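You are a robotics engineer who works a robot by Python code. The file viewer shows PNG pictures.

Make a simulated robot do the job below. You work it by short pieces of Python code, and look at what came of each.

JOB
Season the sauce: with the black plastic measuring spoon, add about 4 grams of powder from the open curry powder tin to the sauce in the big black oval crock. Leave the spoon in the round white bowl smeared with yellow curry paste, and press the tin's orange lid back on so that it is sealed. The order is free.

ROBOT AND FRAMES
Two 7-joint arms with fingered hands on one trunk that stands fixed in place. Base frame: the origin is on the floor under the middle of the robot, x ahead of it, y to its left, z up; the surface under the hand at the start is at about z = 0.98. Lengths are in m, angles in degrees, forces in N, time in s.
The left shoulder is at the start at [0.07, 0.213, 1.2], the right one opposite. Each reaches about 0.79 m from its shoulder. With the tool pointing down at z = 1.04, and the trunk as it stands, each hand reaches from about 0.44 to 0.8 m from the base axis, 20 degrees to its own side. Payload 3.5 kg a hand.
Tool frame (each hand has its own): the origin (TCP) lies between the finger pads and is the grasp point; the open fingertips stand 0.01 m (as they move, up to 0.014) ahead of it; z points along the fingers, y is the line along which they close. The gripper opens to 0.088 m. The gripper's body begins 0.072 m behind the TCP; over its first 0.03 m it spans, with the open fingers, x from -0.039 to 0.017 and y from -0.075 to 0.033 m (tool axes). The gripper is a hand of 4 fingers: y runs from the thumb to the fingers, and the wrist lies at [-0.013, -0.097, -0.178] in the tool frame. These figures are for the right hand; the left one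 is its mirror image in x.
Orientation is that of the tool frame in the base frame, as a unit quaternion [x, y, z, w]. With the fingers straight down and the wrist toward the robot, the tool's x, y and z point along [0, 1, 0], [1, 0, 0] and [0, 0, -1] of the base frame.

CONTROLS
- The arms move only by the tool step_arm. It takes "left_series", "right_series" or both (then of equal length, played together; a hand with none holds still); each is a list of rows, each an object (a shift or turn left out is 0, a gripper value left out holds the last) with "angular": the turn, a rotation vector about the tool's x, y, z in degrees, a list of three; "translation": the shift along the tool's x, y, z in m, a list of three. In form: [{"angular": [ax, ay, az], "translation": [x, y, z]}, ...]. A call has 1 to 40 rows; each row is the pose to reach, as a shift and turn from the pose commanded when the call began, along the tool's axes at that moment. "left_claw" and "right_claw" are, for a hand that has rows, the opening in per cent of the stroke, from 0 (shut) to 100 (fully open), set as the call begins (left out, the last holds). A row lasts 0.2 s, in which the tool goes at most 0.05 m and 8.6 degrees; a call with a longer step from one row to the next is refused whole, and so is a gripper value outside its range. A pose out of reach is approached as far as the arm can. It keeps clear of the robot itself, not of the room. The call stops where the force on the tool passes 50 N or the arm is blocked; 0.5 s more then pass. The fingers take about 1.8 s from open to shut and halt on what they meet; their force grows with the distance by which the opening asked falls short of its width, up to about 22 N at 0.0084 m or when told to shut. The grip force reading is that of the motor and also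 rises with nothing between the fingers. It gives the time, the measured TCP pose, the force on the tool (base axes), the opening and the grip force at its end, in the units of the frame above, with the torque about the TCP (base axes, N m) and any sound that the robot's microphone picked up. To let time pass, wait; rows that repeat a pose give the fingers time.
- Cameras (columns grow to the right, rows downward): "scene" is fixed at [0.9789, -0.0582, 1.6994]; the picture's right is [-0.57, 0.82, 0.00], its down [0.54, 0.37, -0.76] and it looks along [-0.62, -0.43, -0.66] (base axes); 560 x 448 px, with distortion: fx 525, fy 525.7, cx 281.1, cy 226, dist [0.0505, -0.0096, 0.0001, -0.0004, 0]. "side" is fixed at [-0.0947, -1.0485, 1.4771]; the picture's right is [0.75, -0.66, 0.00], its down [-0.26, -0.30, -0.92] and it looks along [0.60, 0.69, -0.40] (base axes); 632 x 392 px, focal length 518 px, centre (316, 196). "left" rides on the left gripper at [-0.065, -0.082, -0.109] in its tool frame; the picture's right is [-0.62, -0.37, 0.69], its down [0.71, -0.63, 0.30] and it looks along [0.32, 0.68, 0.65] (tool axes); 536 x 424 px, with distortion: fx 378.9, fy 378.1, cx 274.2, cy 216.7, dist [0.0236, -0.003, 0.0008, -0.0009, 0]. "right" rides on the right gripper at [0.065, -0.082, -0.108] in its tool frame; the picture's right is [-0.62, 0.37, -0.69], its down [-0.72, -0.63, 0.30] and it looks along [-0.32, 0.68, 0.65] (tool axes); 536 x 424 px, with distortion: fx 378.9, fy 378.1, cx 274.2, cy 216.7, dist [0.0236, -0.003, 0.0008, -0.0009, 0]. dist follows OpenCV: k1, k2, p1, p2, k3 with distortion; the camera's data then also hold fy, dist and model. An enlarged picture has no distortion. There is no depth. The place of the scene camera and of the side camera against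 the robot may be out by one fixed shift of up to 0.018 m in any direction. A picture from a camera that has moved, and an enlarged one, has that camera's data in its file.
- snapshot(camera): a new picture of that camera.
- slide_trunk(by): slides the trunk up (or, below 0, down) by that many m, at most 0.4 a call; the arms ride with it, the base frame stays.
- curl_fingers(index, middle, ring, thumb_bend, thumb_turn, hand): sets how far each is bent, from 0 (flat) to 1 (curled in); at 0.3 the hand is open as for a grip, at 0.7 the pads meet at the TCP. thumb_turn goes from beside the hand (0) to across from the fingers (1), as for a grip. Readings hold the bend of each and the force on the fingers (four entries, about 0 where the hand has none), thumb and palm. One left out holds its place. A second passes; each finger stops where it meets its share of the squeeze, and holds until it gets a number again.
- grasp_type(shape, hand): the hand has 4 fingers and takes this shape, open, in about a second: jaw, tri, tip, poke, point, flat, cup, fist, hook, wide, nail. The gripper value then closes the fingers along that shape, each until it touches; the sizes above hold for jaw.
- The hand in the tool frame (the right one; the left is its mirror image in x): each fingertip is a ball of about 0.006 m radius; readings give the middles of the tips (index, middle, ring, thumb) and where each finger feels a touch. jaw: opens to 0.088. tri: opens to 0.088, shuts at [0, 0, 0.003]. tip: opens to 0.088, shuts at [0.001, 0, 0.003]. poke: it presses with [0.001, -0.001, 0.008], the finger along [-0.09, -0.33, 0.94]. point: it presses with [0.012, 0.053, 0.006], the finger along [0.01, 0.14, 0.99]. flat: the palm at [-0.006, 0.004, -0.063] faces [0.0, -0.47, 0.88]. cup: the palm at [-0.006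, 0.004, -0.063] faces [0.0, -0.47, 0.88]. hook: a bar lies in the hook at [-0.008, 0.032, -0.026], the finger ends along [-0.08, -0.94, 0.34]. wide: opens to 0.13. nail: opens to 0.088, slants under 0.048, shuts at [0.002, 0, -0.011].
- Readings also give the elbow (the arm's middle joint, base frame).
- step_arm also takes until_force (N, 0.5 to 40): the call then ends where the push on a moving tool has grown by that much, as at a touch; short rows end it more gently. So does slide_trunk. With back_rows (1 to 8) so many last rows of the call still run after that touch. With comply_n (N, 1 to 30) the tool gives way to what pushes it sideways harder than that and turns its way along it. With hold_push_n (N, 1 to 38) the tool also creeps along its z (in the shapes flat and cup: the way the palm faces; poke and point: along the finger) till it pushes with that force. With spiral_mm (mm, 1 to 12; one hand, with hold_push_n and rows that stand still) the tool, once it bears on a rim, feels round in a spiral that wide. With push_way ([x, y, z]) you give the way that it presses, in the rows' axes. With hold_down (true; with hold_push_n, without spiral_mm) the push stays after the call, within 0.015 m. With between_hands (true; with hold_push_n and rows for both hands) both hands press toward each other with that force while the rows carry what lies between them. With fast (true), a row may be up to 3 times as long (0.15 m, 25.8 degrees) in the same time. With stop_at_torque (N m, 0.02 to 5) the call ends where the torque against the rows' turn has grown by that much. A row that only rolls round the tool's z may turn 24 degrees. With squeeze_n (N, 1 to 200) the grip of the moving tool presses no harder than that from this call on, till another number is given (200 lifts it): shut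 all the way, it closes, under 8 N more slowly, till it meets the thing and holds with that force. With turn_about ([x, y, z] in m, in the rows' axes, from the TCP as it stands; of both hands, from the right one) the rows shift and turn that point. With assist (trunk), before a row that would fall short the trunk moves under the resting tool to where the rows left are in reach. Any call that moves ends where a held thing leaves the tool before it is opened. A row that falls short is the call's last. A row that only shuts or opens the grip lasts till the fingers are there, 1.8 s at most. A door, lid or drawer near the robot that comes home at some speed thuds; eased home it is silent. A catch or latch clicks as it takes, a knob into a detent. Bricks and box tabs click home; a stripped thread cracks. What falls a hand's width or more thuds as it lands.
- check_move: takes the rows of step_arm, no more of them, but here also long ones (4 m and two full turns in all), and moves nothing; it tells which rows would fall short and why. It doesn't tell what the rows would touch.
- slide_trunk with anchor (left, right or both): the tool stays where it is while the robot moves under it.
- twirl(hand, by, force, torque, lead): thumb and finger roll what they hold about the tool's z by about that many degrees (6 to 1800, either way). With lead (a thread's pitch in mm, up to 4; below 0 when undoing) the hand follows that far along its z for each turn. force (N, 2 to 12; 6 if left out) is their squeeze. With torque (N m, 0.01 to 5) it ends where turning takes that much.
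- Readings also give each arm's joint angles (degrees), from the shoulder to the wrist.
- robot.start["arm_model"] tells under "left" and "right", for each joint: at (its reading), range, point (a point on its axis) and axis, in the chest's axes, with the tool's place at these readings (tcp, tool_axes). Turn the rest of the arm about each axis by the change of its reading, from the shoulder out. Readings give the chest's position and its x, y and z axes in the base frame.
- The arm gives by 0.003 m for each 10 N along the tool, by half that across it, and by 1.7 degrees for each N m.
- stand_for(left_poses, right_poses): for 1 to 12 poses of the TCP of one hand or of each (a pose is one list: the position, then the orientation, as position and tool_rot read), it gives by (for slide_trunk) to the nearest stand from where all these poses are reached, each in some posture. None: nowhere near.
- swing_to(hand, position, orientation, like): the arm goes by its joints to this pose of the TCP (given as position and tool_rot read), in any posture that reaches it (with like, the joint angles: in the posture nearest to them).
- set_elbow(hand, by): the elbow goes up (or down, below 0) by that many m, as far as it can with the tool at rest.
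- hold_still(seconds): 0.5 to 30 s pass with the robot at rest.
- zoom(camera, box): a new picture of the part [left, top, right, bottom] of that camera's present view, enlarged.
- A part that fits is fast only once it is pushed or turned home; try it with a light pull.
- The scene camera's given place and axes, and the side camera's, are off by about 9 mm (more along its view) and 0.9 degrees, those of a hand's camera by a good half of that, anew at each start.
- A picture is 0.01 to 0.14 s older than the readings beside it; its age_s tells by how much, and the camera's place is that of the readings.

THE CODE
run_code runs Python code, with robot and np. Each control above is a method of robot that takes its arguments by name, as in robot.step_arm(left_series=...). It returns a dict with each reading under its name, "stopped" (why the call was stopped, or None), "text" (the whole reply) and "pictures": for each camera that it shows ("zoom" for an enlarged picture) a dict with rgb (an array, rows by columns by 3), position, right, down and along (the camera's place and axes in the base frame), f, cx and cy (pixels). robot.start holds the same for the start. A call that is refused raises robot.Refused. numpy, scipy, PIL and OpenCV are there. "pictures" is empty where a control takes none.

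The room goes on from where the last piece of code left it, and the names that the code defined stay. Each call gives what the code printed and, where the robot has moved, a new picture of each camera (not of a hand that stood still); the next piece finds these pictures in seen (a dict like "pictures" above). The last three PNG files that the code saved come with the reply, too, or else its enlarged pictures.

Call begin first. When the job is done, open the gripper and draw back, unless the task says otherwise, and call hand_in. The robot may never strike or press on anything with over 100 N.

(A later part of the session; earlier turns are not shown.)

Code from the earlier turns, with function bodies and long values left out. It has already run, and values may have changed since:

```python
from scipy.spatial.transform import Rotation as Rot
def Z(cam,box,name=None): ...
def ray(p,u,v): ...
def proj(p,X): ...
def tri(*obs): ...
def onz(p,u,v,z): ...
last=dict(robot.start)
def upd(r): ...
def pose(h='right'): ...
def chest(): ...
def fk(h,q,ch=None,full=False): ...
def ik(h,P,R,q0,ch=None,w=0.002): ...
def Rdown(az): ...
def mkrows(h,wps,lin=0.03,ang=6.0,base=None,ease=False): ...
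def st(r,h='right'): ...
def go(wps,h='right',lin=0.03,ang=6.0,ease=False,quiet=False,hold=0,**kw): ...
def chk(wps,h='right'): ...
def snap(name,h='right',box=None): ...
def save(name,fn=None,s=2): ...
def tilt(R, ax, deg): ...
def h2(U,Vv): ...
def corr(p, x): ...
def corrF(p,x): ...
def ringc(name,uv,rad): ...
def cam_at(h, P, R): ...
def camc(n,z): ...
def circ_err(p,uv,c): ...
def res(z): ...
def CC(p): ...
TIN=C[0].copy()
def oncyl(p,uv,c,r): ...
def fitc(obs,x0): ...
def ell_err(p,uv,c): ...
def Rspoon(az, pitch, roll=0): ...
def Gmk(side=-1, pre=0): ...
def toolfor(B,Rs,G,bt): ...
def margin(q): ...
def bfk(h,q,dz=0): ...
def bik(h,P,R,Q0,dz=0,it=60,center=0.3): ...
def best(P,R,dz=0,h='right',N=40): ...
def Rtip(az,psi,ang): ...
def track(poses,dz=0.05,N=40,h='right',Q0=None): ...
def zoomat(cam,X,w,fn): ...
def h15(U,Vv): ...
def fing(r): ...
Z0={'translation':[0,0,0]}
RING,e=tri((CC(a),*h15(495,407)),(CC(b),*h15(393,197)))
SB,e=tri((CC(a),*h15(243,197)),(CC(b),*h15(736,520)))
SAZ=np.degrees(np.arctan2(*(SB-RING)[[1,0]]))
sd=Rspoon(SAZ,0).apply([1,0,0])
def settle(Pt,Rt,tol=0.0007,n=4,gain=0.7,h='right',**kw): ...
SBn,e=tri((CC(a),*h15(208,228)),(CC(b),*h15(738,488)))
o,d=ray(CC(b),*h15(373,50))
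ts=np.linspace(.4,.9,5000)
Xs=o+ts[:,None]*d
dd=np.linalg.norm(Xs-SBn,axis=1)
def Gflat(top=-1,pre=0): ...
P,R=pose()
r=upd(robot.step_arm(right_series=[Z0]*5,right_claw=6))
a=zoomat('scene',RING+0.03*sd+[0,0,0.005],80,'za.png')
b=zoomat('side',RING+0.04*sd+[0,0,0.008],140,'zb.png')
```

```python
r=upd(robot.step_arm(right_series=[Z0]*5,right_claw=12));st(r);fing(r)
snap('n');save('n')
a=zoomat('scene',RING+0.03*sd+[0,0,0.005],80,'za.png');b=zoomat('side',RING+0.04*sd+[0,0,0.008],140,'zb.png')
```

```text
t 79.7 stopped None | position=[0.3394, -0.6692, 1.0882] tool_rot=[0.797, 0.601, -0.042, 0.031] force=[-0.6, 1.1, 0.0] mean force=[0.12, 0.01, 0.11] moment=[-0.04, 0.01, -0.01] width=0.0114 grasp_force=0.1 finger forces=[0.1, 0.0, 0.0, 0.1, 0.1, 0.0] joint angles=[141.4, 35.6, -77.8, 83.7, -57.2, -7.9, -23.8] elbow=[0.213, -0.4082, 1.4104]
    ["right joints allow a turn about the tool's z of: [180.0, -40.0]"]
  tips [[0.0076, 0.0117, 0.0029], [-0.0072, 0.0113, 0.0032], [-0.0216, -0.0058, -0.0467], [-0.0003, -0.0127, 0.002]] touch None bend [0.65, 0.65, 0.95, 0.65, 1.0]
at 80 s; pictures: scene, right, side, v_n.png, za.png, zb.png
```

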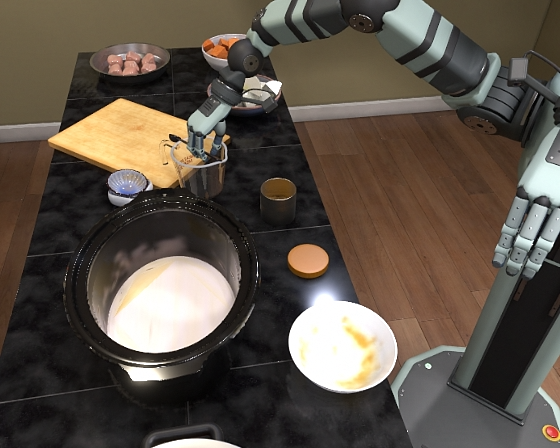

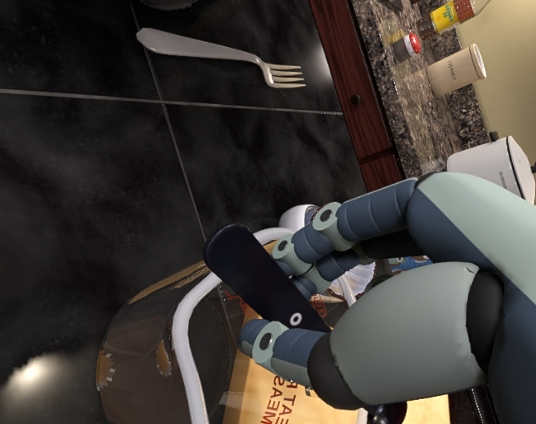

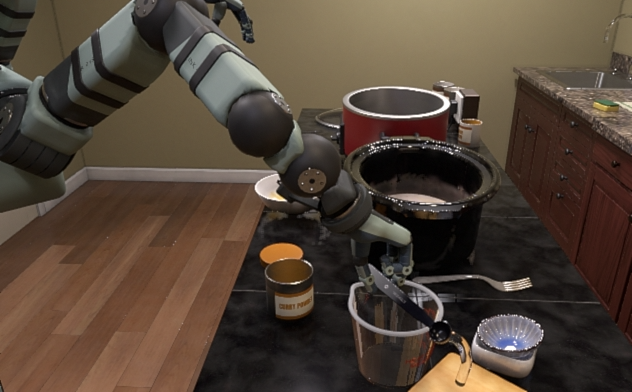

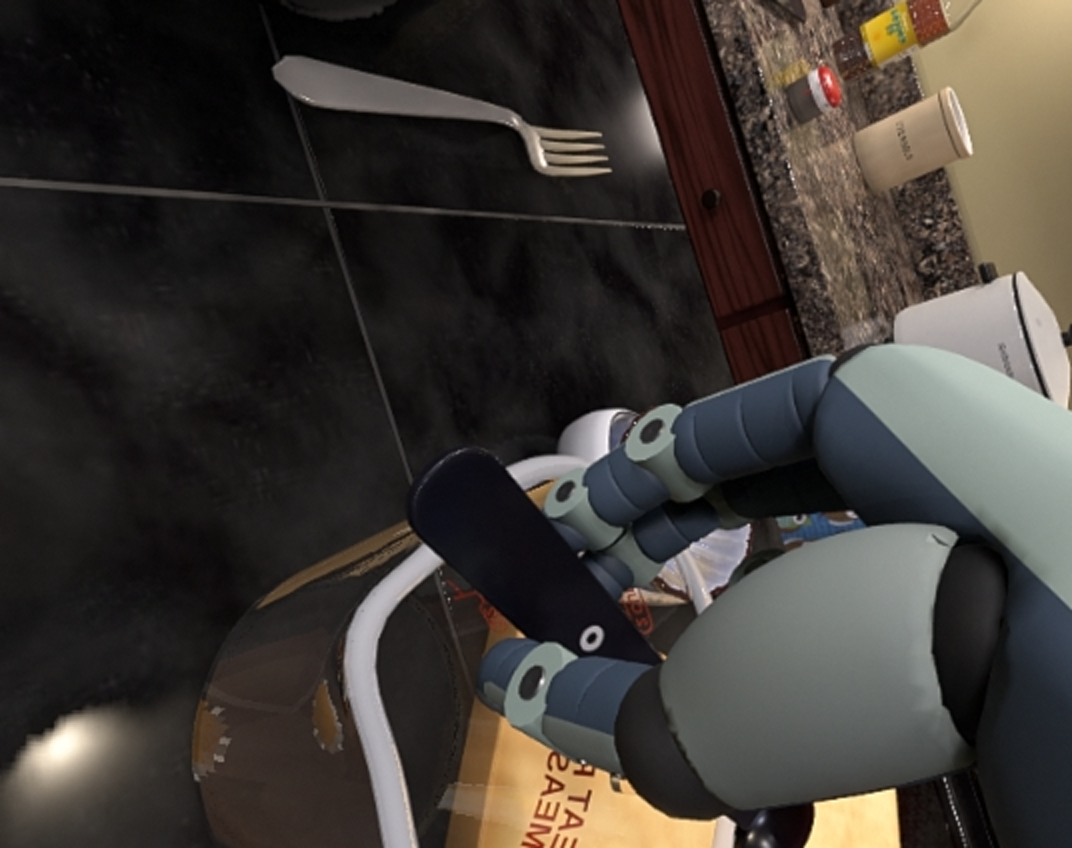

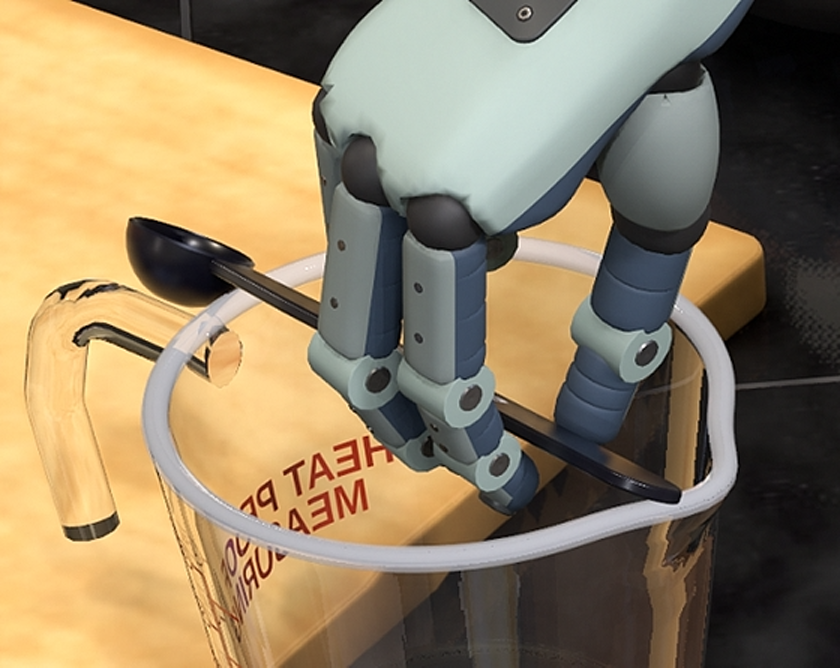

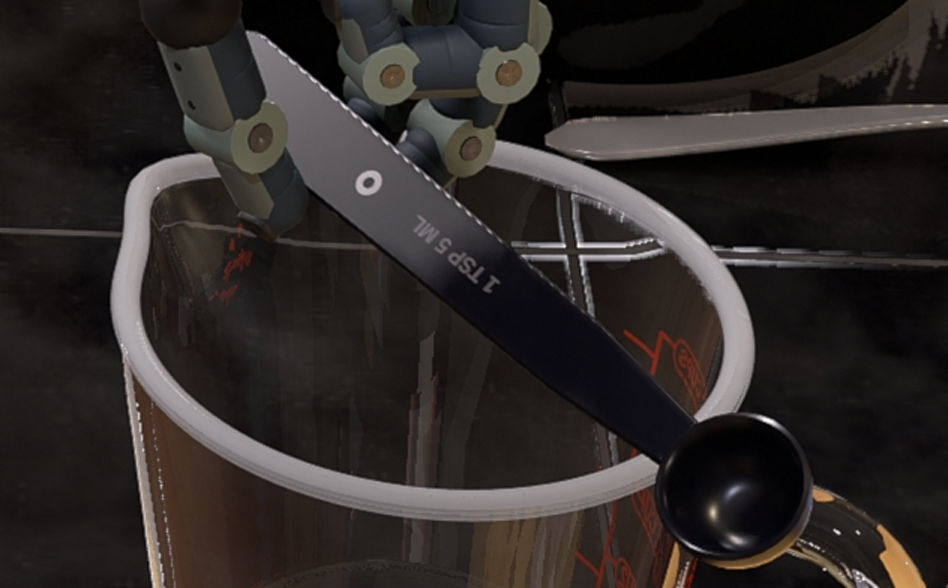

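```python
P,R=pose()
r=go([([P[0],P[1],1.0795],R)],lin=0.002,hold=1);fing(r)
r=upd(robot.step_arm(right_series=[Z0]*3,right_claw=20));fing(r)
r=upd(robot.step_arm(right_series=[Z0]*3,right_claw=36));st(r);fing(r)
snap('n');save('n')
a=zoomat('scene',RING+0.03*sd+[0,0,0.005],80,'za.png');b=zoomat('side',RING+0.04*sd+[0,0,0.008],140,'zb.png')
```

```text
t 81.0 stopped None | position=[0.3399, -0.6702, 1.0786] tool_rot=[0.797, 0.601, -0.043, 0.031] force=[-0.3, 0.4, -0.7] moment=[0.0, 0.0, 0.0] width=0.0115 grasp_force=0.1 finger forces=[0.0, 0.1, 0.0, 0.0, 0.1, 0.0] joint angles=[140.5, 36.3, -77.0, 83.8, -56.7, -7.0, -24.3] elbow=[0.2143, -0.408, 1.4089]
    ["right joints allow a turn about the tool's z of: [180.0, -40.0]"]
  tips [[0.0076, 0.0117, 0.0029], [-0.0072, 0.0113, 0.0032], [-0.0216, -0.0058, -0.0467], [-0.0003, -0.0127, 0.002]] touch None bend [0.65, 0.65, 0.95, 0.65, 1.0]
  tips [[0.0069, 0.0158, 0.0029], [-0.0072, 0.0154, 0.0038], [-0.0216, -0.0058, -0.0467], [-0.001, -0.0154, 0.0018]] touch None bend [0.62, 0.62, 0.95, 0.62, 1.0]
t 83.4 stopped None | position=[0.3397, -0.6702, 1.0787] tool_rot=[0.797, 0.601, -0.042, 0.031] force=[-0.4, -0.4, 1.2] mean force=[-0.2, -0.29, 0.18] moment=[-0.02, -0.03, -0.01] width=0.0318 grasp_force=0.1 finger forces=[0.4, 0.1, 0.0, 0.0, 0.0, 0.0] joint angles=[140.5, 36.3, -77.0, 83.8, -56.7, -7.0, -24.3] elbow=[0.2143, -0.408, 1.4089]
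    ["right joints allow a turn about the tool's z of: [180.0, -40.0]"]
  tips [[0.0074, 0.0211, 0.0027], [-0.0071, 0.0217, 0.003], [-0.0216, -0.0058, -0.0467], [-0.0008, -0.0223, 0.0019]] touch [[0.0129, 0.0264, -0.001], None, None, None] bend [0.56, 0.56, 0.95, 0.55, 1.0]
at 83 s; pictures: scene, right, side, v_n.png, za.png, zb.png
```

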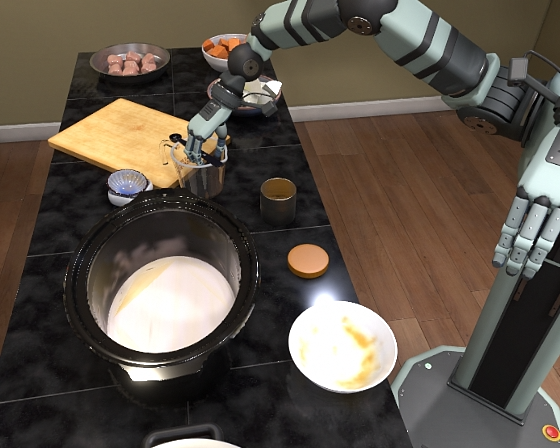

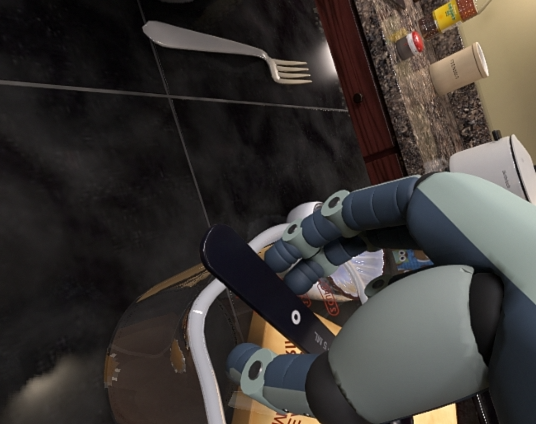

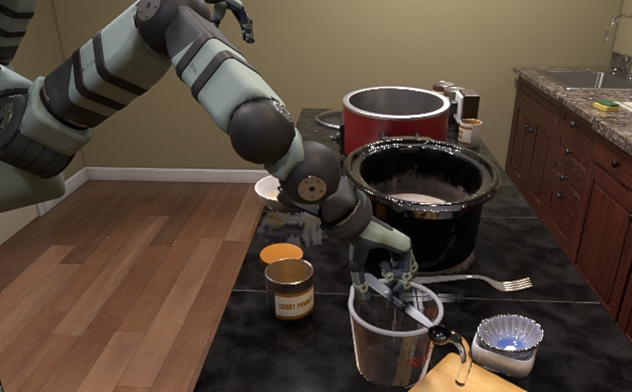

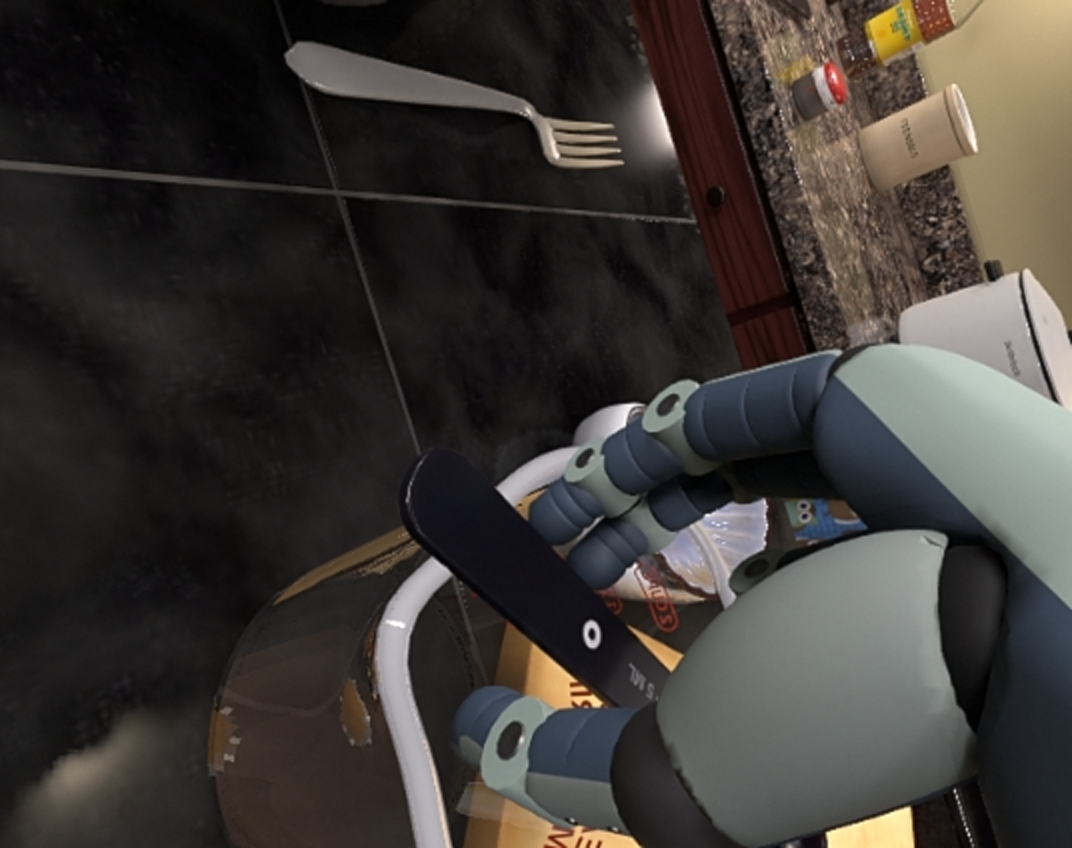

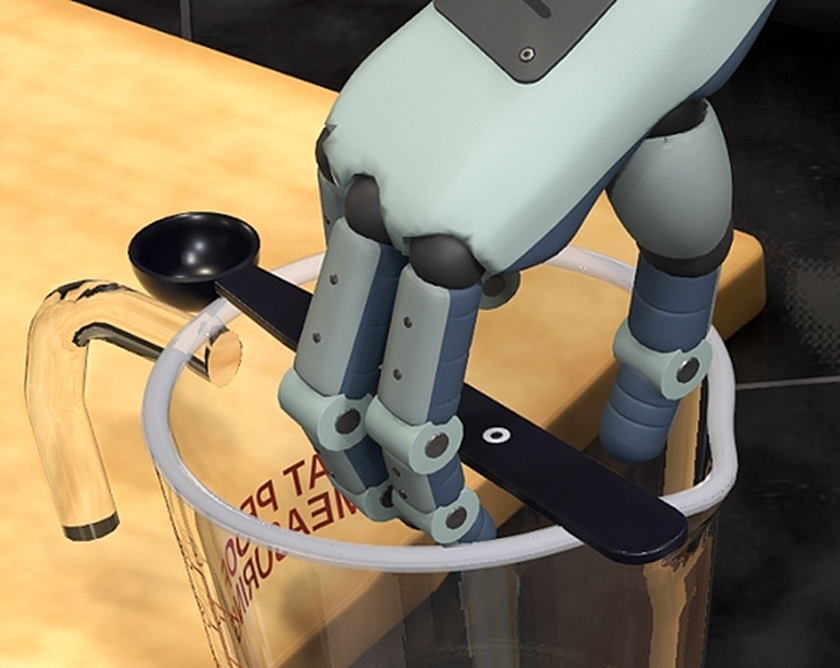

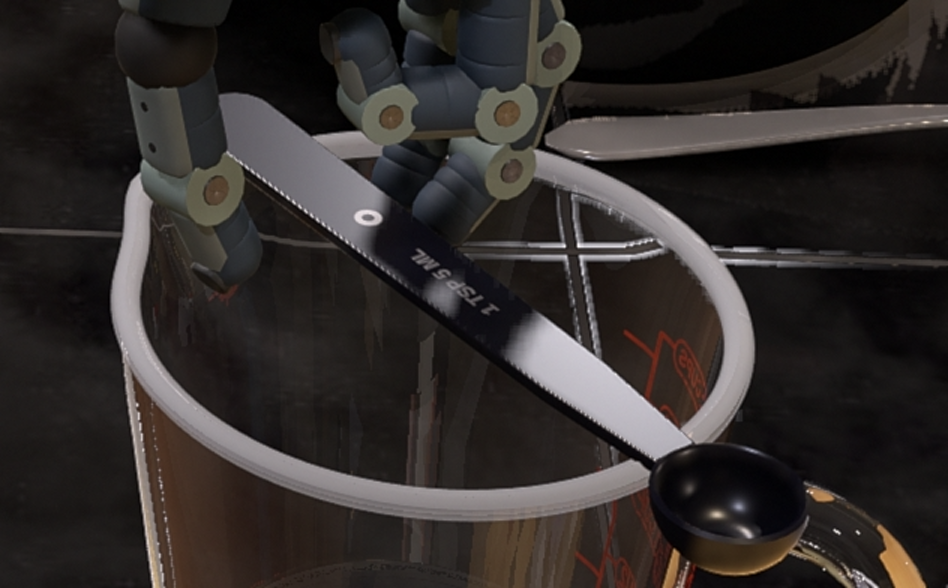

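```python
Pk,Rk=pose()
for nm,ua,ub in(('midDIP',(388,497),(513,172)),('midPIP',(348,421),(558,55))):
    X,e=tri((CC(a),*h15(*ua)),(CC(b),*h15(*ub)));print(nm,Rk.inv().apply(X-Pk),e)
RING,e=tri((CC(a),*h15(496,435)),(CC(b),*h15(368,218)));print(RING,e)
SB,e=tri((CC(a),*h15(194,247)),(CC(b),*h15(728,493)));print(SB,e,np.linalg.norm(SB-RING))
SAZ=np.degrees(np.arctan2(*(SB-RING)[[1,0]]));print(SAZ);sd=Rspoon(SAZ,0).apply([1,0,0])
rimg=np.array([onz(CC('g'),*h2(*uv),1.076) for uv in[(345,210),(375,135),(470,88),(560,115),(620,180),(640,270),(615,365),(530,412),(430,403),(392,395),(375,360),(352,290)]])
print(Rspoon(SAZ,0).inv().apply(rimg-RING))
r=go([(Pk+[0,0,0.07],Rk)],lin=0.008,hold=1)
def GflatA(pre=0):
    a=np.radians(pre);s=np.array([np.cos(a),0,np.sin(a)]);n=np.array([0,-1,0.])
    return Rot.from_matrix(np.stack([s,np.cross(n,s),n],1))
for pre in(5,25):
    Gf=GflatA(pre);btf=Gf.apply([0.10,0,0])+[0,0,0.0025];print('A pre',pre)
    for roll in(-60,-45):
        P_,R_=toolfor(SB,Rspoon(SAZ,0,roll),Gf,btf);bb=best(P_,R_,dz=0.04);print('grasp',roll,R_.as_matrix()[:,1:].T.round(2).tolist(),None if bb is None else (bb[0].round(0),bb[1].round(0)))
    for az in range(-180,180,30):
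        out=[]
        for B,th in(([TIN[0],TIN[1],1.12],0),([TIN[0],TIN[1],1.0],45),([TIN[0],TIN[1],1.0],65),([0.58,-0.5,1.2],0),([0.58,-0.5,1.18],60),([0.58,-0.5,1.18],130)):
            bb=best(*toolfor(B,Rspoon(az,th),Gf,btf),dz=0.04,N=14)
            out.append('--' if bb is None else f'{bb[1]:.0f}/{bb[2][5,2]:.2f}/{bb[0][0]:.0f}/{bb[0][6]:.0f}')
        print('  ',az,out)
```

```text
midDIP [-0.0079  0.0343 -0.0015] [0.0038, 0.0038]
midPIP [-0.0077  0.0435 -0.0245] [0.0048, 0.0048]
[ 0.3401 -0.6811  1.0811] [0.0, 0.0]
[ 0.3247 -0.777   1.0804] [0.0, 0.0] 0.097069861399155
-99.12557267133027
[[-0.0176  0.033  -0.0051]
 [ 0.0053  0.0485 -0.0051]
 [ 0.0456  0.0479 -0.0051]
 [ 0.0734  0.0257 -0.0051]
 [ 0.0834 -0.0056 -0.0051]
 [ 0.0712 -0.0383 -0.0051]
 [ 0.0396 -0.0621 -0.0051]
 [-0.0008 -0.0563 -0.0051]
 [-0.03   -0.0328 -0.0051]
 [-0.0392 -0.0234 -0.0051]
 [-0.0372 -0.011  -0.0051]
 [-0.0305  0.0111 -0.0051]]
t 85.6 stopped None | position=[0.3386, -0.6696, 1.1484] tool_rot=[0.797, 0.601, -0.043, 0.031] force=[-0.1, -0.6, 0.4] moment=[-0.03, 0.02, 0.0] width=0.0322 grasp_force=0.0 finger forces=[0.0, 0.0, 0.0, 0.0, 0.0, 0.0] joint angles=[147.6, 32.0, -82.2, 80.3, -59.6, -15.7, -19.3] elbow=[0.1997, -0.3937, 1.4365]
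    ["right joints allow a turn about the tool's z of: [180.0, -40.0]"]
A pre 5
grasp -60 [[-0.86, 0.14, -0.5], [0.48, -0.17, -0.86]] (array([140.,  37., -55.,  70., -14., -61., 143.]), np.float64(29.0))
grasp -45 [[-0.7, 0.11, -0.71], [0.68, -0.2, -0.7]] (array([146.,  36., -64.,  80., -30., -43., 147.]), np.float64(24.0))
   -180 ['28/1.22/136/-116', '15/1.16/134/-63', '4/1.16/151/160', '--', '25/1.34/132/-90', '12/1.22/138/-115']
   -150 ['9/1.22/149/-122', '--', '--', '18/1.30/120/-145', '21/1.34/149/-136', '29/1.22/138/5']
   -120 ['--', '--', '7/1.16/23/153', '18/1.30/143/-154', '24/1.34/146/-123', '27/1.22/100/-145']
   -90 ['--', '15/1.16/10/132', '17/1.16/43/152', '26/1.30/133/127', '27/1.34/101/145', '39/1.22/67/-112']
   -60 ['6/1.22/164/82', '21/1.16/19/127', '31/1.16/65/94', '25/1.30/-38/86', '31/1.34/139/138', '--']
   -30 ['15/1.22/61/26', '21/1.16/5/69', '3/1.16/-2/109', '18/1.30/152/42', '--', '--']
   0 ['17/1.22/4/27', '3/1.16/133/49', '--', '--', '--', '--']
   30 ['--', '0/1.16/105/19', '--', '--', '--', '--']
   60 ['--', '12/1.16/98/-4', '12/1.16/97/19', '--', '--', '--']
   90 ['--', '37/1.16/97/17', '28/1.16/98/-36', '--', '--', '--']
   120 ['27/1.22/103/-74', '31/1.16/112/-56', '24/1.16/115/-33', '--', '--', '13/1.22/84/31']
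   150 ['29/1.22/117/-115', '31/1.16/126/-58', '24/1.16/126/-29', '--', '--', '2/1.22/107/-2']
A pre 25
grasp -60 [[-0.86, 0.14, -0.5], [0.38, -0.49, -0.78]] (array([140.,  28., -47.,  83.,  11., -44., 144.]), np.float64(28.0))
grasp -45 [[-0.7, 0.11, -0.71], [0.57, -0.52, -0.64]] (array([148.,  29., -53.,  94.,   0., -28., 150.]), np.float64(22.0))
   -180 ['24/1.22/125/-112', '24/1.20/144/-71', '8/1.21/153/-55', '--', '28/1.39/123/-92', '25/1.26/111/-93']
   -150 ['23/1.22/142/-112', '4/1.20/156/-100', '--', '--', '23/1.39/147/-119', '28/1.26/63/-134']
   -120 ['--', '--', '--', '21/1.30/136/-149', '20/1.39/150/-104', '41/1.26/91/-131']
   -90 ['--', '5/1.20/-56/142', '13/1.21/100/148', '12/1.30/-45/160', '17/1.39/153/-126', '--']
   -60 ['--', '14/1.20/81/107', '24/1.21/61/115', '23/1.30/-37/111', '27/1.39/142/-139', '--']
   -30 ['7/1.22/7/82', '24/1.20/32/67', '20/1.21/-2/103', '16/1.30/91/66', '--', '--']
   0 ['23/1.22/29/6', '20/1.20/-22/70', '6/1.21/-39/86', '23/1.30/143/100', '--', '--']
   30 ['1/1.22/-22/20', '12/1.20/127/44', '6/1.21/118/53', '--', '--', '--']
   60 ['--', '16/1.20/111/11', '21/1.21/111/38', '--', '--', '--']
   90 ['--', '33/1.20/108/-7', '35/1.21/113/-23', '--', '--', '--']
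   120 ['--', '36/1.20/116/-51', '32/1.21/127/-29', '--', '--', '13/1.26/86/-10']
   150 ['32/1.22/105/-39', '36/1.20/131/-59', '28/1.21/140/-36', '--', '--', '8/1.26/128/10']
at 86 s; pictures: scene, right, side
```

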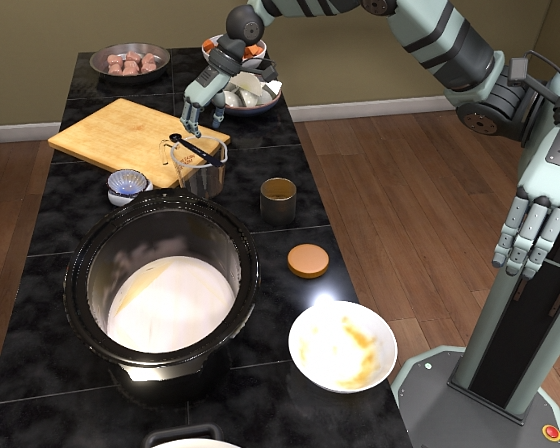

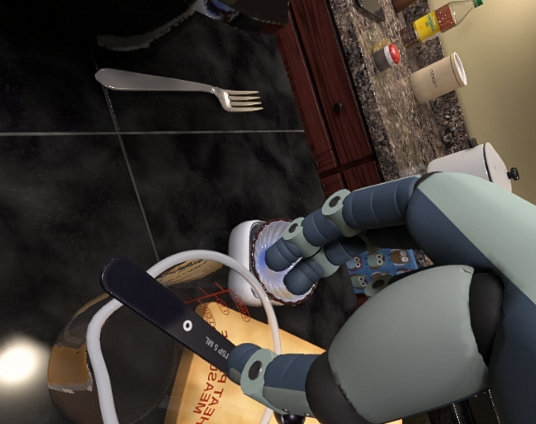

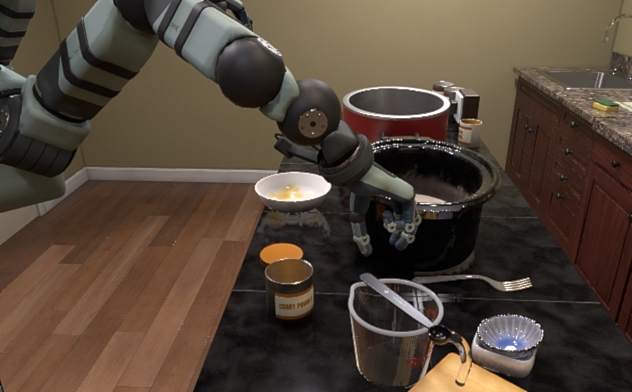

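```python
def ontoolx(p,uv,x,PR):
    P,R=PR;o,d=ray(p,*uv);o=R.inv().apply(o-P);d=R.inv().apply(d);return o+d*(x-o[0])/d[0]
print('idx DIP',ontoolx(CC('n'),h2(586,458),0.0145,(Pk,Rk)),'PIP',ontoolx(CC('n'),h2(669,405),0.016,(Pk,Rk)),'thumb IP',ontoolx(CC('n'),h2(510,739),0.007,(Pk,Rk)))
print('scene idx DIP',ontoolx(CC(a),h15(455,517),0.0145,(Pk,Rk)),'PIP',ontoolx(CC(a),h15(437,445),0.016,(Pk,Rk)))
print('mid DIP',ontoolx(CC(b),h15(513,172),-0.014,(Pk,Rk)),'PIP',ontoolx(CC(b),h15(558,55),-0.013,(Pk,Rk)))
print('ring PIP',ontoolx(CC(b),h15(507,114),-0.029,(Pk,Rk)),'DIP',ontoolx(CC(b),h15(392,116),-0.028,(Pk,Rk)))
```

```text
idx DIP [ 0.0145  0.0246 -0.0105] PIP [ 0.016   0.0291 -0.031 ] thumb IP [ 0.007  -0.0328 -0.0156]
scene idx DIP [ 0.0145  0.0286 -0.0093] PIP [ 0.016   0.0329 -0.0297]
mid DIP [-0.014   0.0346 -0.0044] PIP [-0.013   0.0456 -0.0265]
ring PIP [-0.029   0.0226 -0.0268] DIP [-0.028  -0.0023 -0.0324]
at 86 s; pictures: none, as the robot has not moved
```

```python
from scipy.interpolate import splprep,splev
rr=np.r_[rimg,rimg[:1]];tck,_=splprep(rr.T[:2],s=0,per=True);RIM=np.c_[np.array(splev(np.linspace(0,1,300),tck)).T,np.full(300,1.0752)]
def fmodel(gap):
    d=(gap-0.032)/2
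    ch={'index':[(0.0075,0.022+d,0.003),(0.008,0.027+d*.8,-0.010),(0.009,0.031+d*.5,-0.030),(0.01,0.026,-0.06)],
    'middle':[(-0.0072,0.022+d,0.003),(-0.007,0.034+d*.8,-0.005),(-0.006,0.045+d*.5,-0.027),(-0.006,0.033,-0.058)],
    'ring':[(-0.0215,-0.005,-0.046),(-0.0215,-0.002,-0.032),(-0.022,0.023,-0.027),(-0.022,0.028,-0.055)],
    'thumb':[(0,-0.022-d,0.002),(0,-0.033-d*.8,-0.0156),(0,-0.035-d*.4,-0.04),(0,-0.035,-0.06)]}
    return {k:np.concatenate([np.linspace(v[i],v[i+1],6) for i in range(3)]) for k,v in ch.items()}
def rimclear(P,R,gap):
    return {k:round(float(np.min(np.linalg.norm((P+R.apply(v))[:,None]-RIM[None],axis=2))-0.0075-0.003),4) for k,v in fmodel(gap).items()}
def graspA(s_,roll,pre,off=0.004):
    Gf=GflatA(pre);R=Rspoon(SAZ,0,-(90-roll))*Gf.inv()
    c=RING+s_*sd;c[2]=1.0796
    return c-R.apply([0,off,0.0025]),R
for roll in(30,37,45):
    for pre in(0,10,20):
        print(roll,pre,[ (s_,min(rimclear(*graspA(s_,roll,pre),0.024).values())) for s_ in(-0.008,-0.003,0.002,0.007,0.012)],rimclear(*graspA(0.002,roll,pre),0.024))
```

```text
30 0 [(-0.008, -0.0035), (-0.003, -0.0013), (0.002, 0.0008), (0.007, 0.0024), (0.012, 0.004)] {'index': 0.0191, 'middle': 0.0008, 'ring': 0.0113, 'thumb': 0.0182}
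30 10 [(-0.008, -0.0055), (-0.003, -0.0034), (0.002, -0.0016), (0.007, 0.0001), (0.012, 0.0018)] {'index': 0.0172, 'middle': -0.0016, 'ring': 0.0073, 'thumb': 0.0182}
30 20 [(-0.008, -0.0078), (-0.003, -0.0057), (0.002, -0.0042), (0.007, -0.0026), (0.012, -0.0009)] {'index': 0.0149, 'middle': -0.0042, 'ring': 0.0031, 'thumb': 0.0181}
37 0 [(-0.008, -0.0076), (-0.003, -0.0058), (0.002, -0.0042), (0.007, -0.002), (0.012, 0.0002)] {'index': 0.015, 'middle': -0.0042, 'ring': 0.0071, 'thumb': 0.0204}
37 10 [(-0.008, -0.0089), (-0.003, -0.0075), (0.002, -0.0066), (0.007, -0.0043), (0.012, -0.0018)] {'index': 0.0129, 'middle': -0.0066, 'ring': 0.0036, 'thumb': 0.0203}
37 20 [(-0.008, -0.008), (-0.003, -0.0093), (0.002, -0.009), (0.007, -0.0068), (0.012, -0.0039)] {'index': 0.0105, 'middle': -0.009, 'ring': -0.0001, 'thumb': 0.0203}
45 0 [(-0.008, -0.0078), (-0.003, -0.0076), (0.002, -0.0062), (0.007, -0.0043), (0.012, -0.0023)] {'index': 0.0109, 'middle': -0.0062, 'ring': 0.0024, 'thumb': 0.0229}
45 10 [(-0.008, -0.0058), (-0.003, -0.007), (0.002, -0.0081), (0.007, -0.0069), (0.012, -0.0045)] {'index': 0.0085, 'middle': -0.0081, 'ring': -0.0007, 'thumb': 0.0228}
45 20 [(-0.008, -0.0049), (-0.003, -0.005), (0.002, -0.0078), (0.007, -0.0097), (0.012, -0.0067)] {'index': 0.0058, 'middle': -0.0078, 'ring': -0.0034, 'thumb': 0.0227}
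at 86 s; pictures: none, as the robot has not moved
```

```python
PRE=4;S_G=-0.001;ZR=1.078
fdir=-Rspoon(SAZ,0).apply([0,1,0])
def fpose(lat,v,roll,gap):
    R=Rspoon(SAZ,0,-(90-roll))*GflatA(PRE).inv()
    c=RING+S_G*sd+lat*fdir;c[2]=ZR+v
    return c-R.apply([0,gap/2+0.006,0.003]),R
for lat,v,roll in((0.018,0.02,12),(0.018,0.0,12),(0.018,-0.006,12),(0.012,-0.007,22),(0.007,-0.006,28),(0.005,0.001,38),(0.002,0.002,42)):
    P_,R_=fpose(lat,v,roll,0.024);bb=best(P_,R_,dz=0.04)
    print(lat,v,roll,rimclear(P_,R_,0.024),None if bb is None else (bb[0].round(0),bb[1].round(0)))
P_,R_=fpose(0.018,0.06,15,0.024)
W=[([0.33,-0.66,1.17],Rdown(-70)),([0.33,-0.66,1.17],tilt(Rdown(-130),[1,0,0],15)),(P_,R_)]
chk(W)
```

```text
0.018 0.02 12 {'index': 0.0314, 'middle': 0.0205, 'ring': 0.0394, 'thumb': 0.0283} (array([126.,  38., -48.,  47.,   2., -87., 130.]), np.float64(28.0))
0.018 0.0 12 {'index': 0.0214, 'middle': 0.0057, 'ring': 0.0197, 'thumb': 0.0151} (array([124.,  39., -47.,  48.,  -2., -85., 135.]), np.float64(30.0))
0.018 -0.006 12 {'index': 0.0191, 'middle': 0.0025, 'ring': 0.0138, 'thumb': 0.0131} (array([124.,  40., -48.,  48.,  -7., -84., 139.]), np.float64(31.0))
0.012 -0.007 22 {'index': 0.0197, 'middle': 0.0015, 'ring': 0.011, 'thumb': 0.0122} (array([130.,  43., -29.,  50.,  47., -72.,  96.]), np.float64(37.0))
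0.007 -0.006 28 {'index': 0.0209, 'middle': 0.0019, 'ring': 0.0112, 'thumb': 0.0125} (array([138.,  46., -25.,  54.,  51., -63.,  94.]), np.float64(32.0))
0.005 0.001 38 {'index': 0.0216, 'middle': 0.0026, 'ring': 0.0139, 'thumb': 0.0223} (array([145.,  37., -58.,  72., -20., -55., 145.]), np.float64(25.0))
0.002 0.002 42 {'index': 0.0218, 'middle': 0.0022, 'ring': 0.0139, 'thumb': 0.0242} (array([147.,  37., -60.,  74., -25., -51., 146.]), np.float64(23.0))
every row is in reach
right fingertips at the last pose, as now bent (base frame): [[0.318, -0.684, 1.138], [0.321, -0.67, 1.137], [0.338, -0.655, 1.19], [0.362, -0.683, 1.15]]
at 86 s; pictures: scene, side
```

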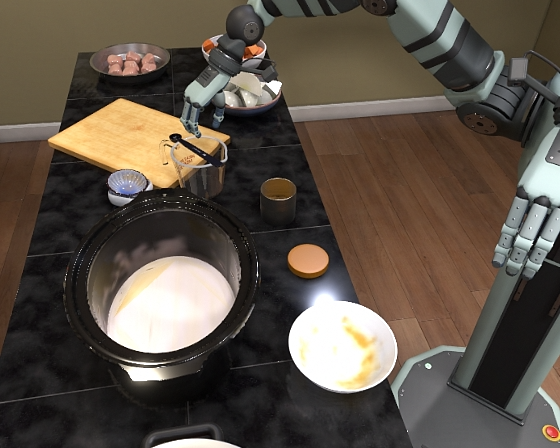

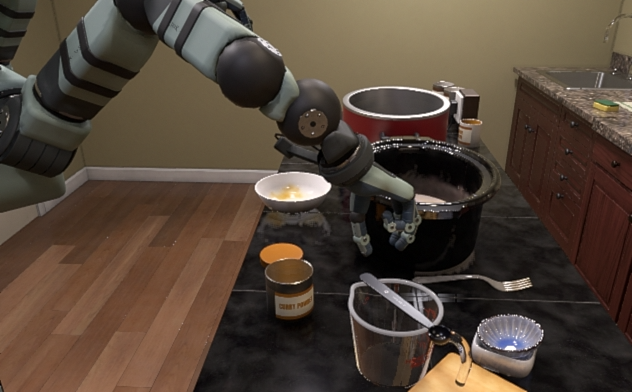

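```python
r=go(W,ang=7,hold=1,right_claw=27)
P_,R_=fpose(0.018,0.022,14,0.024)
r=go([(P_,R_)],lin=0.012,hold=1);fing(r)
settle(P_,R_)
snap('o');save('o')
print(ringc('o',proj(CC('o'),RING)[0],9),proj(CC('o'),RING))
a=zoomat('scene',RING+0.02*sd+[0,0,0.01],90,'za.png');b=zoomat('side',RING+0.03*sd+[0,0,0.012],140,'zb.png')
```

```text
t 91.3 stopped None | position=[0.3385, -0.6812, 1.1454] tool_rot=[-0.64, 0.756, -0.123, 0.059] force=[-1.1, 0.3, -0.1] moment=[0.0, 0.01, 0.01] width=0.0244 grasp_force=0.0 finger forces=[0.0, 0.0, 0.0, 0.0, 0.1, 0.1] joint angles=[132.5, 35.5, -49.5, 49.4, 14.8, -87.6, 118.0] elbow=[0.251, -0.402, 1.3815]
    ["right joints allow a turn about the tool's z of: [30.0, -210.0]"]
t 92.6 stopped None | position=[0.3404, -0.6798, 1.1065] tool_rot=[-0.641, 0.757, -0.117, 0.051] force=[1.0, 0.1, -0.3] moment=[0.03, 0.01, -0.01] width=0.0244 grasp_force=0.1 finger forces=[0.1, 0.1, 0.0, 0.0, 0.1, 0.0] joint angles=[129.0, 36.6, -46.0, 51.5, 15.9, -83.4, 119.0] elbow=[0.2562, -0.4055, 1.366]
    ["right joints allow a turn about the tool's z of: [30.0, -210.0]"]
  tips [[0.0073, 0.0174, 0.003], [-0.0066, 0.0179, 0.0027], [-0.0216, -0.0058, -0.0467], [0.0006, -0.018, 0.0027]] touch None bend [0.59, 0.59, 0.95, 0.6, 1.0]
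settled err [0.0006 0.0001 0.0001] 0.15
(np.float64(240.90263456314779), np.float64(310.315356417627)) [[241.8892 308.7307]]
at 94 s; pictures: scene, right, side, v_o.png, za.png, zb.png
```

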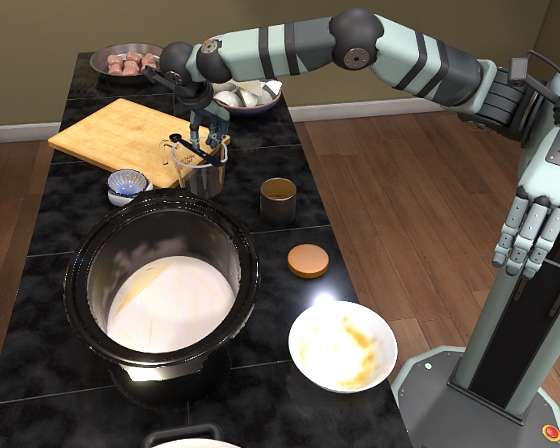

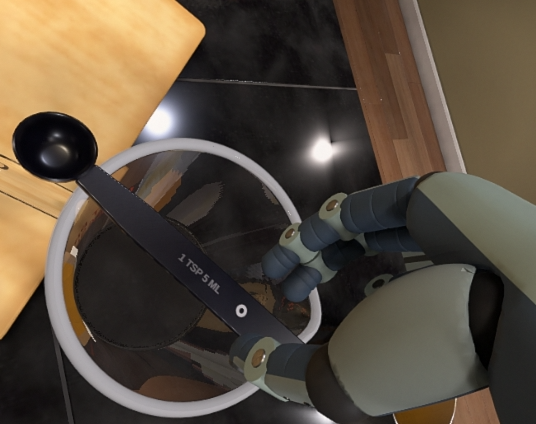

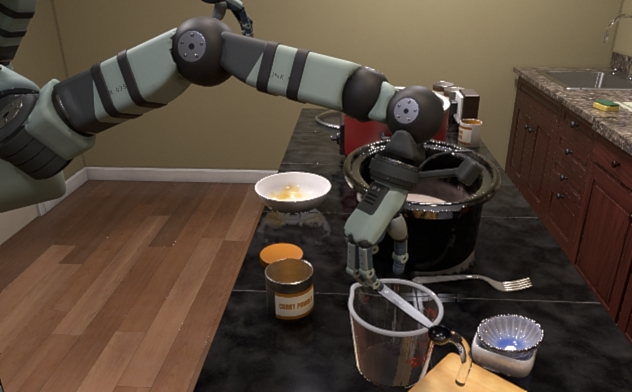

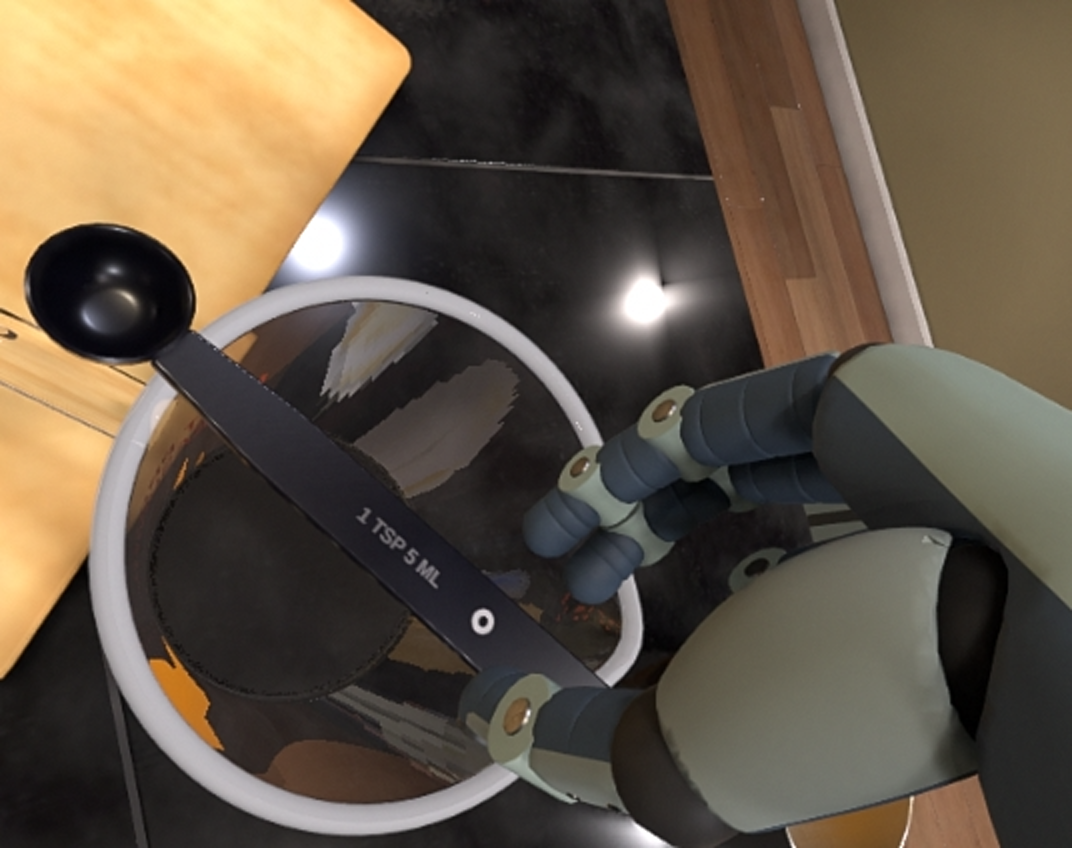

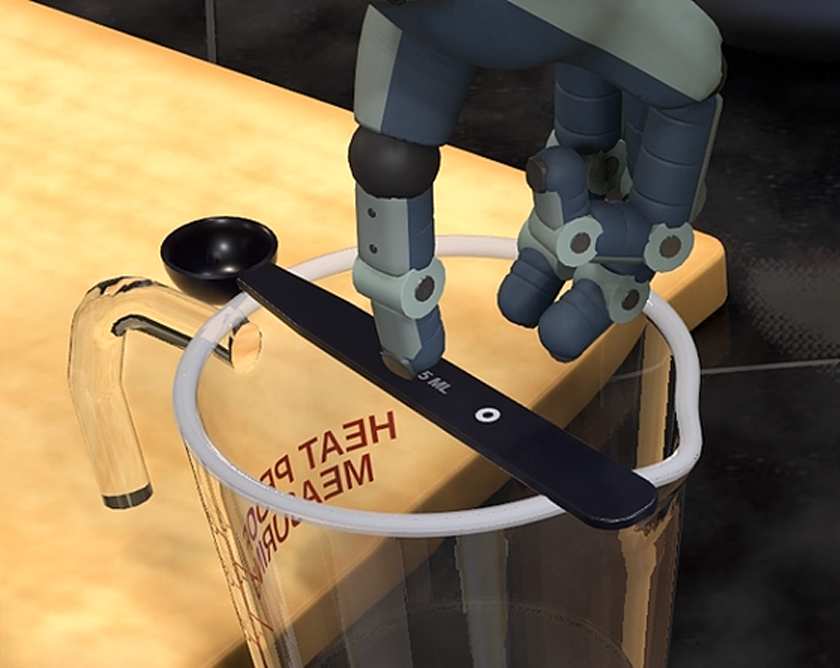

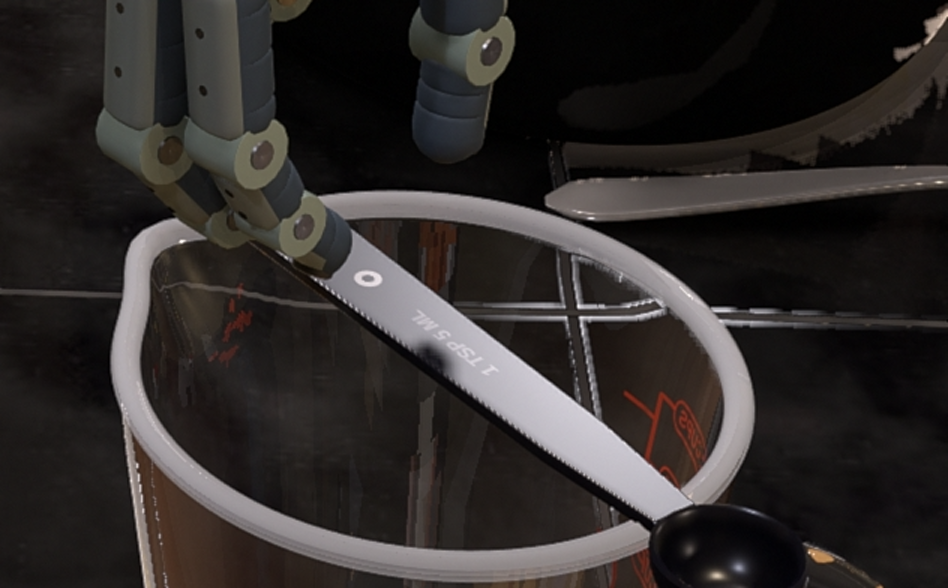

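```python
def xsec():
    P,R=pose();T=P+R.apply(np.array(last['right_fingertips']));print('s,lat,v',np.c_[(T-RING)@sd,(T-RING)@fdir,T[:,2]-ZR][[0,1,3]].round(4).tolist())
r=go([fpose(0.018,-0.005,13,0.024)],lin=0.004,hold=1,until_force=2.5);fing(r);xsec()
if r['stopped'] is None:
    r=go([fpose(0.012,-0.0065,22,0.024),fpose(0.0075,-0.006,28,0.024)],lin=0.002,ang=2,hold=1,until_force=2.5);fing(r);xsec()
snap('o');save('o')
a=zoomat('scene',RING+0.02*sd+[0,0,0.005],90,'za.png');b=zoomat('side',RING+0.03*sd+[0,0,0.005],140,'zb.png')
```

```text
t 96.2 stopped None | position=[0.3389, -0.679, 1.08] tool_rot=[-0.643, 0.757, -0.11, 0.048] force=[0.1, -0.2, 0.0] moment=[0.0, 0.0, -0.04] width=0.0244 grasp_force=0.1 finger forces=[0.0, 0.1, 0.1, 0.0, 0.1, 0.0] joint angles=[126.3, 37.8, -43.4, 52.2, 16.4, -81.1, 119.6] elbow=[0.2595, -0.4113, 1.3504]
    ["right joints allow a turn about the tool's z of: [40.0, -210.0]"]
  tips [[0.0073, 0.0174, 0.003], [-0.0066, 0.0179, 0.0027], [-0.0216, -0.0058, -0.0467], [0.0006, -0.018, 0.0027]] touch None bend [0.59, 0.59, 0.95, 0.6, 1.0]
s,lat,v [[0.0057, 0.0179, -0.0044], [-0.0082, 0.0183, -0.0052], [-0.0012, -0.0166, 0.0035]]
t 98.5 stopped None | position=[0.346, -0.6803, 1.0831] tool_rot=[-0.621, 0.745, -0.206, 0.131] force=[-0.1, -0.3, -0.3] moment=[-0.01, 0.01, -0.02] width=0.0244 grasp_force=0.0 finger forces=[0.0, 0.0, 0.0, 0.1, 0.0, 0.1] joint angles=[142.7, 40.3, -41.3, 65.1, 18.9, -65.0, 119.5] elbow=[0.2146, -0.4169, 1.3969]
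    ["right joints allow a turn about the tool's z of: [130.0, -220.0]"]
  tips [[0.0073, 0.0174, 0.003], [-0.0066, 0.0179, 0.0027], [-0.0216, -0.0058, -0.0467], [0.0006, -0.018, 0.0027]] touch None bend [0.59, 0.59, 0.95, 0.6, 1.0]
s,lat,v [[0.0057, 0.0085, -0.0053], [-0.0082, 0.0086, -0.0061], [-0.0009, -0.0228, 0.0112]]
at 99 s; pictures: scene, right, side, v_o.png, za.png, zb.png
```

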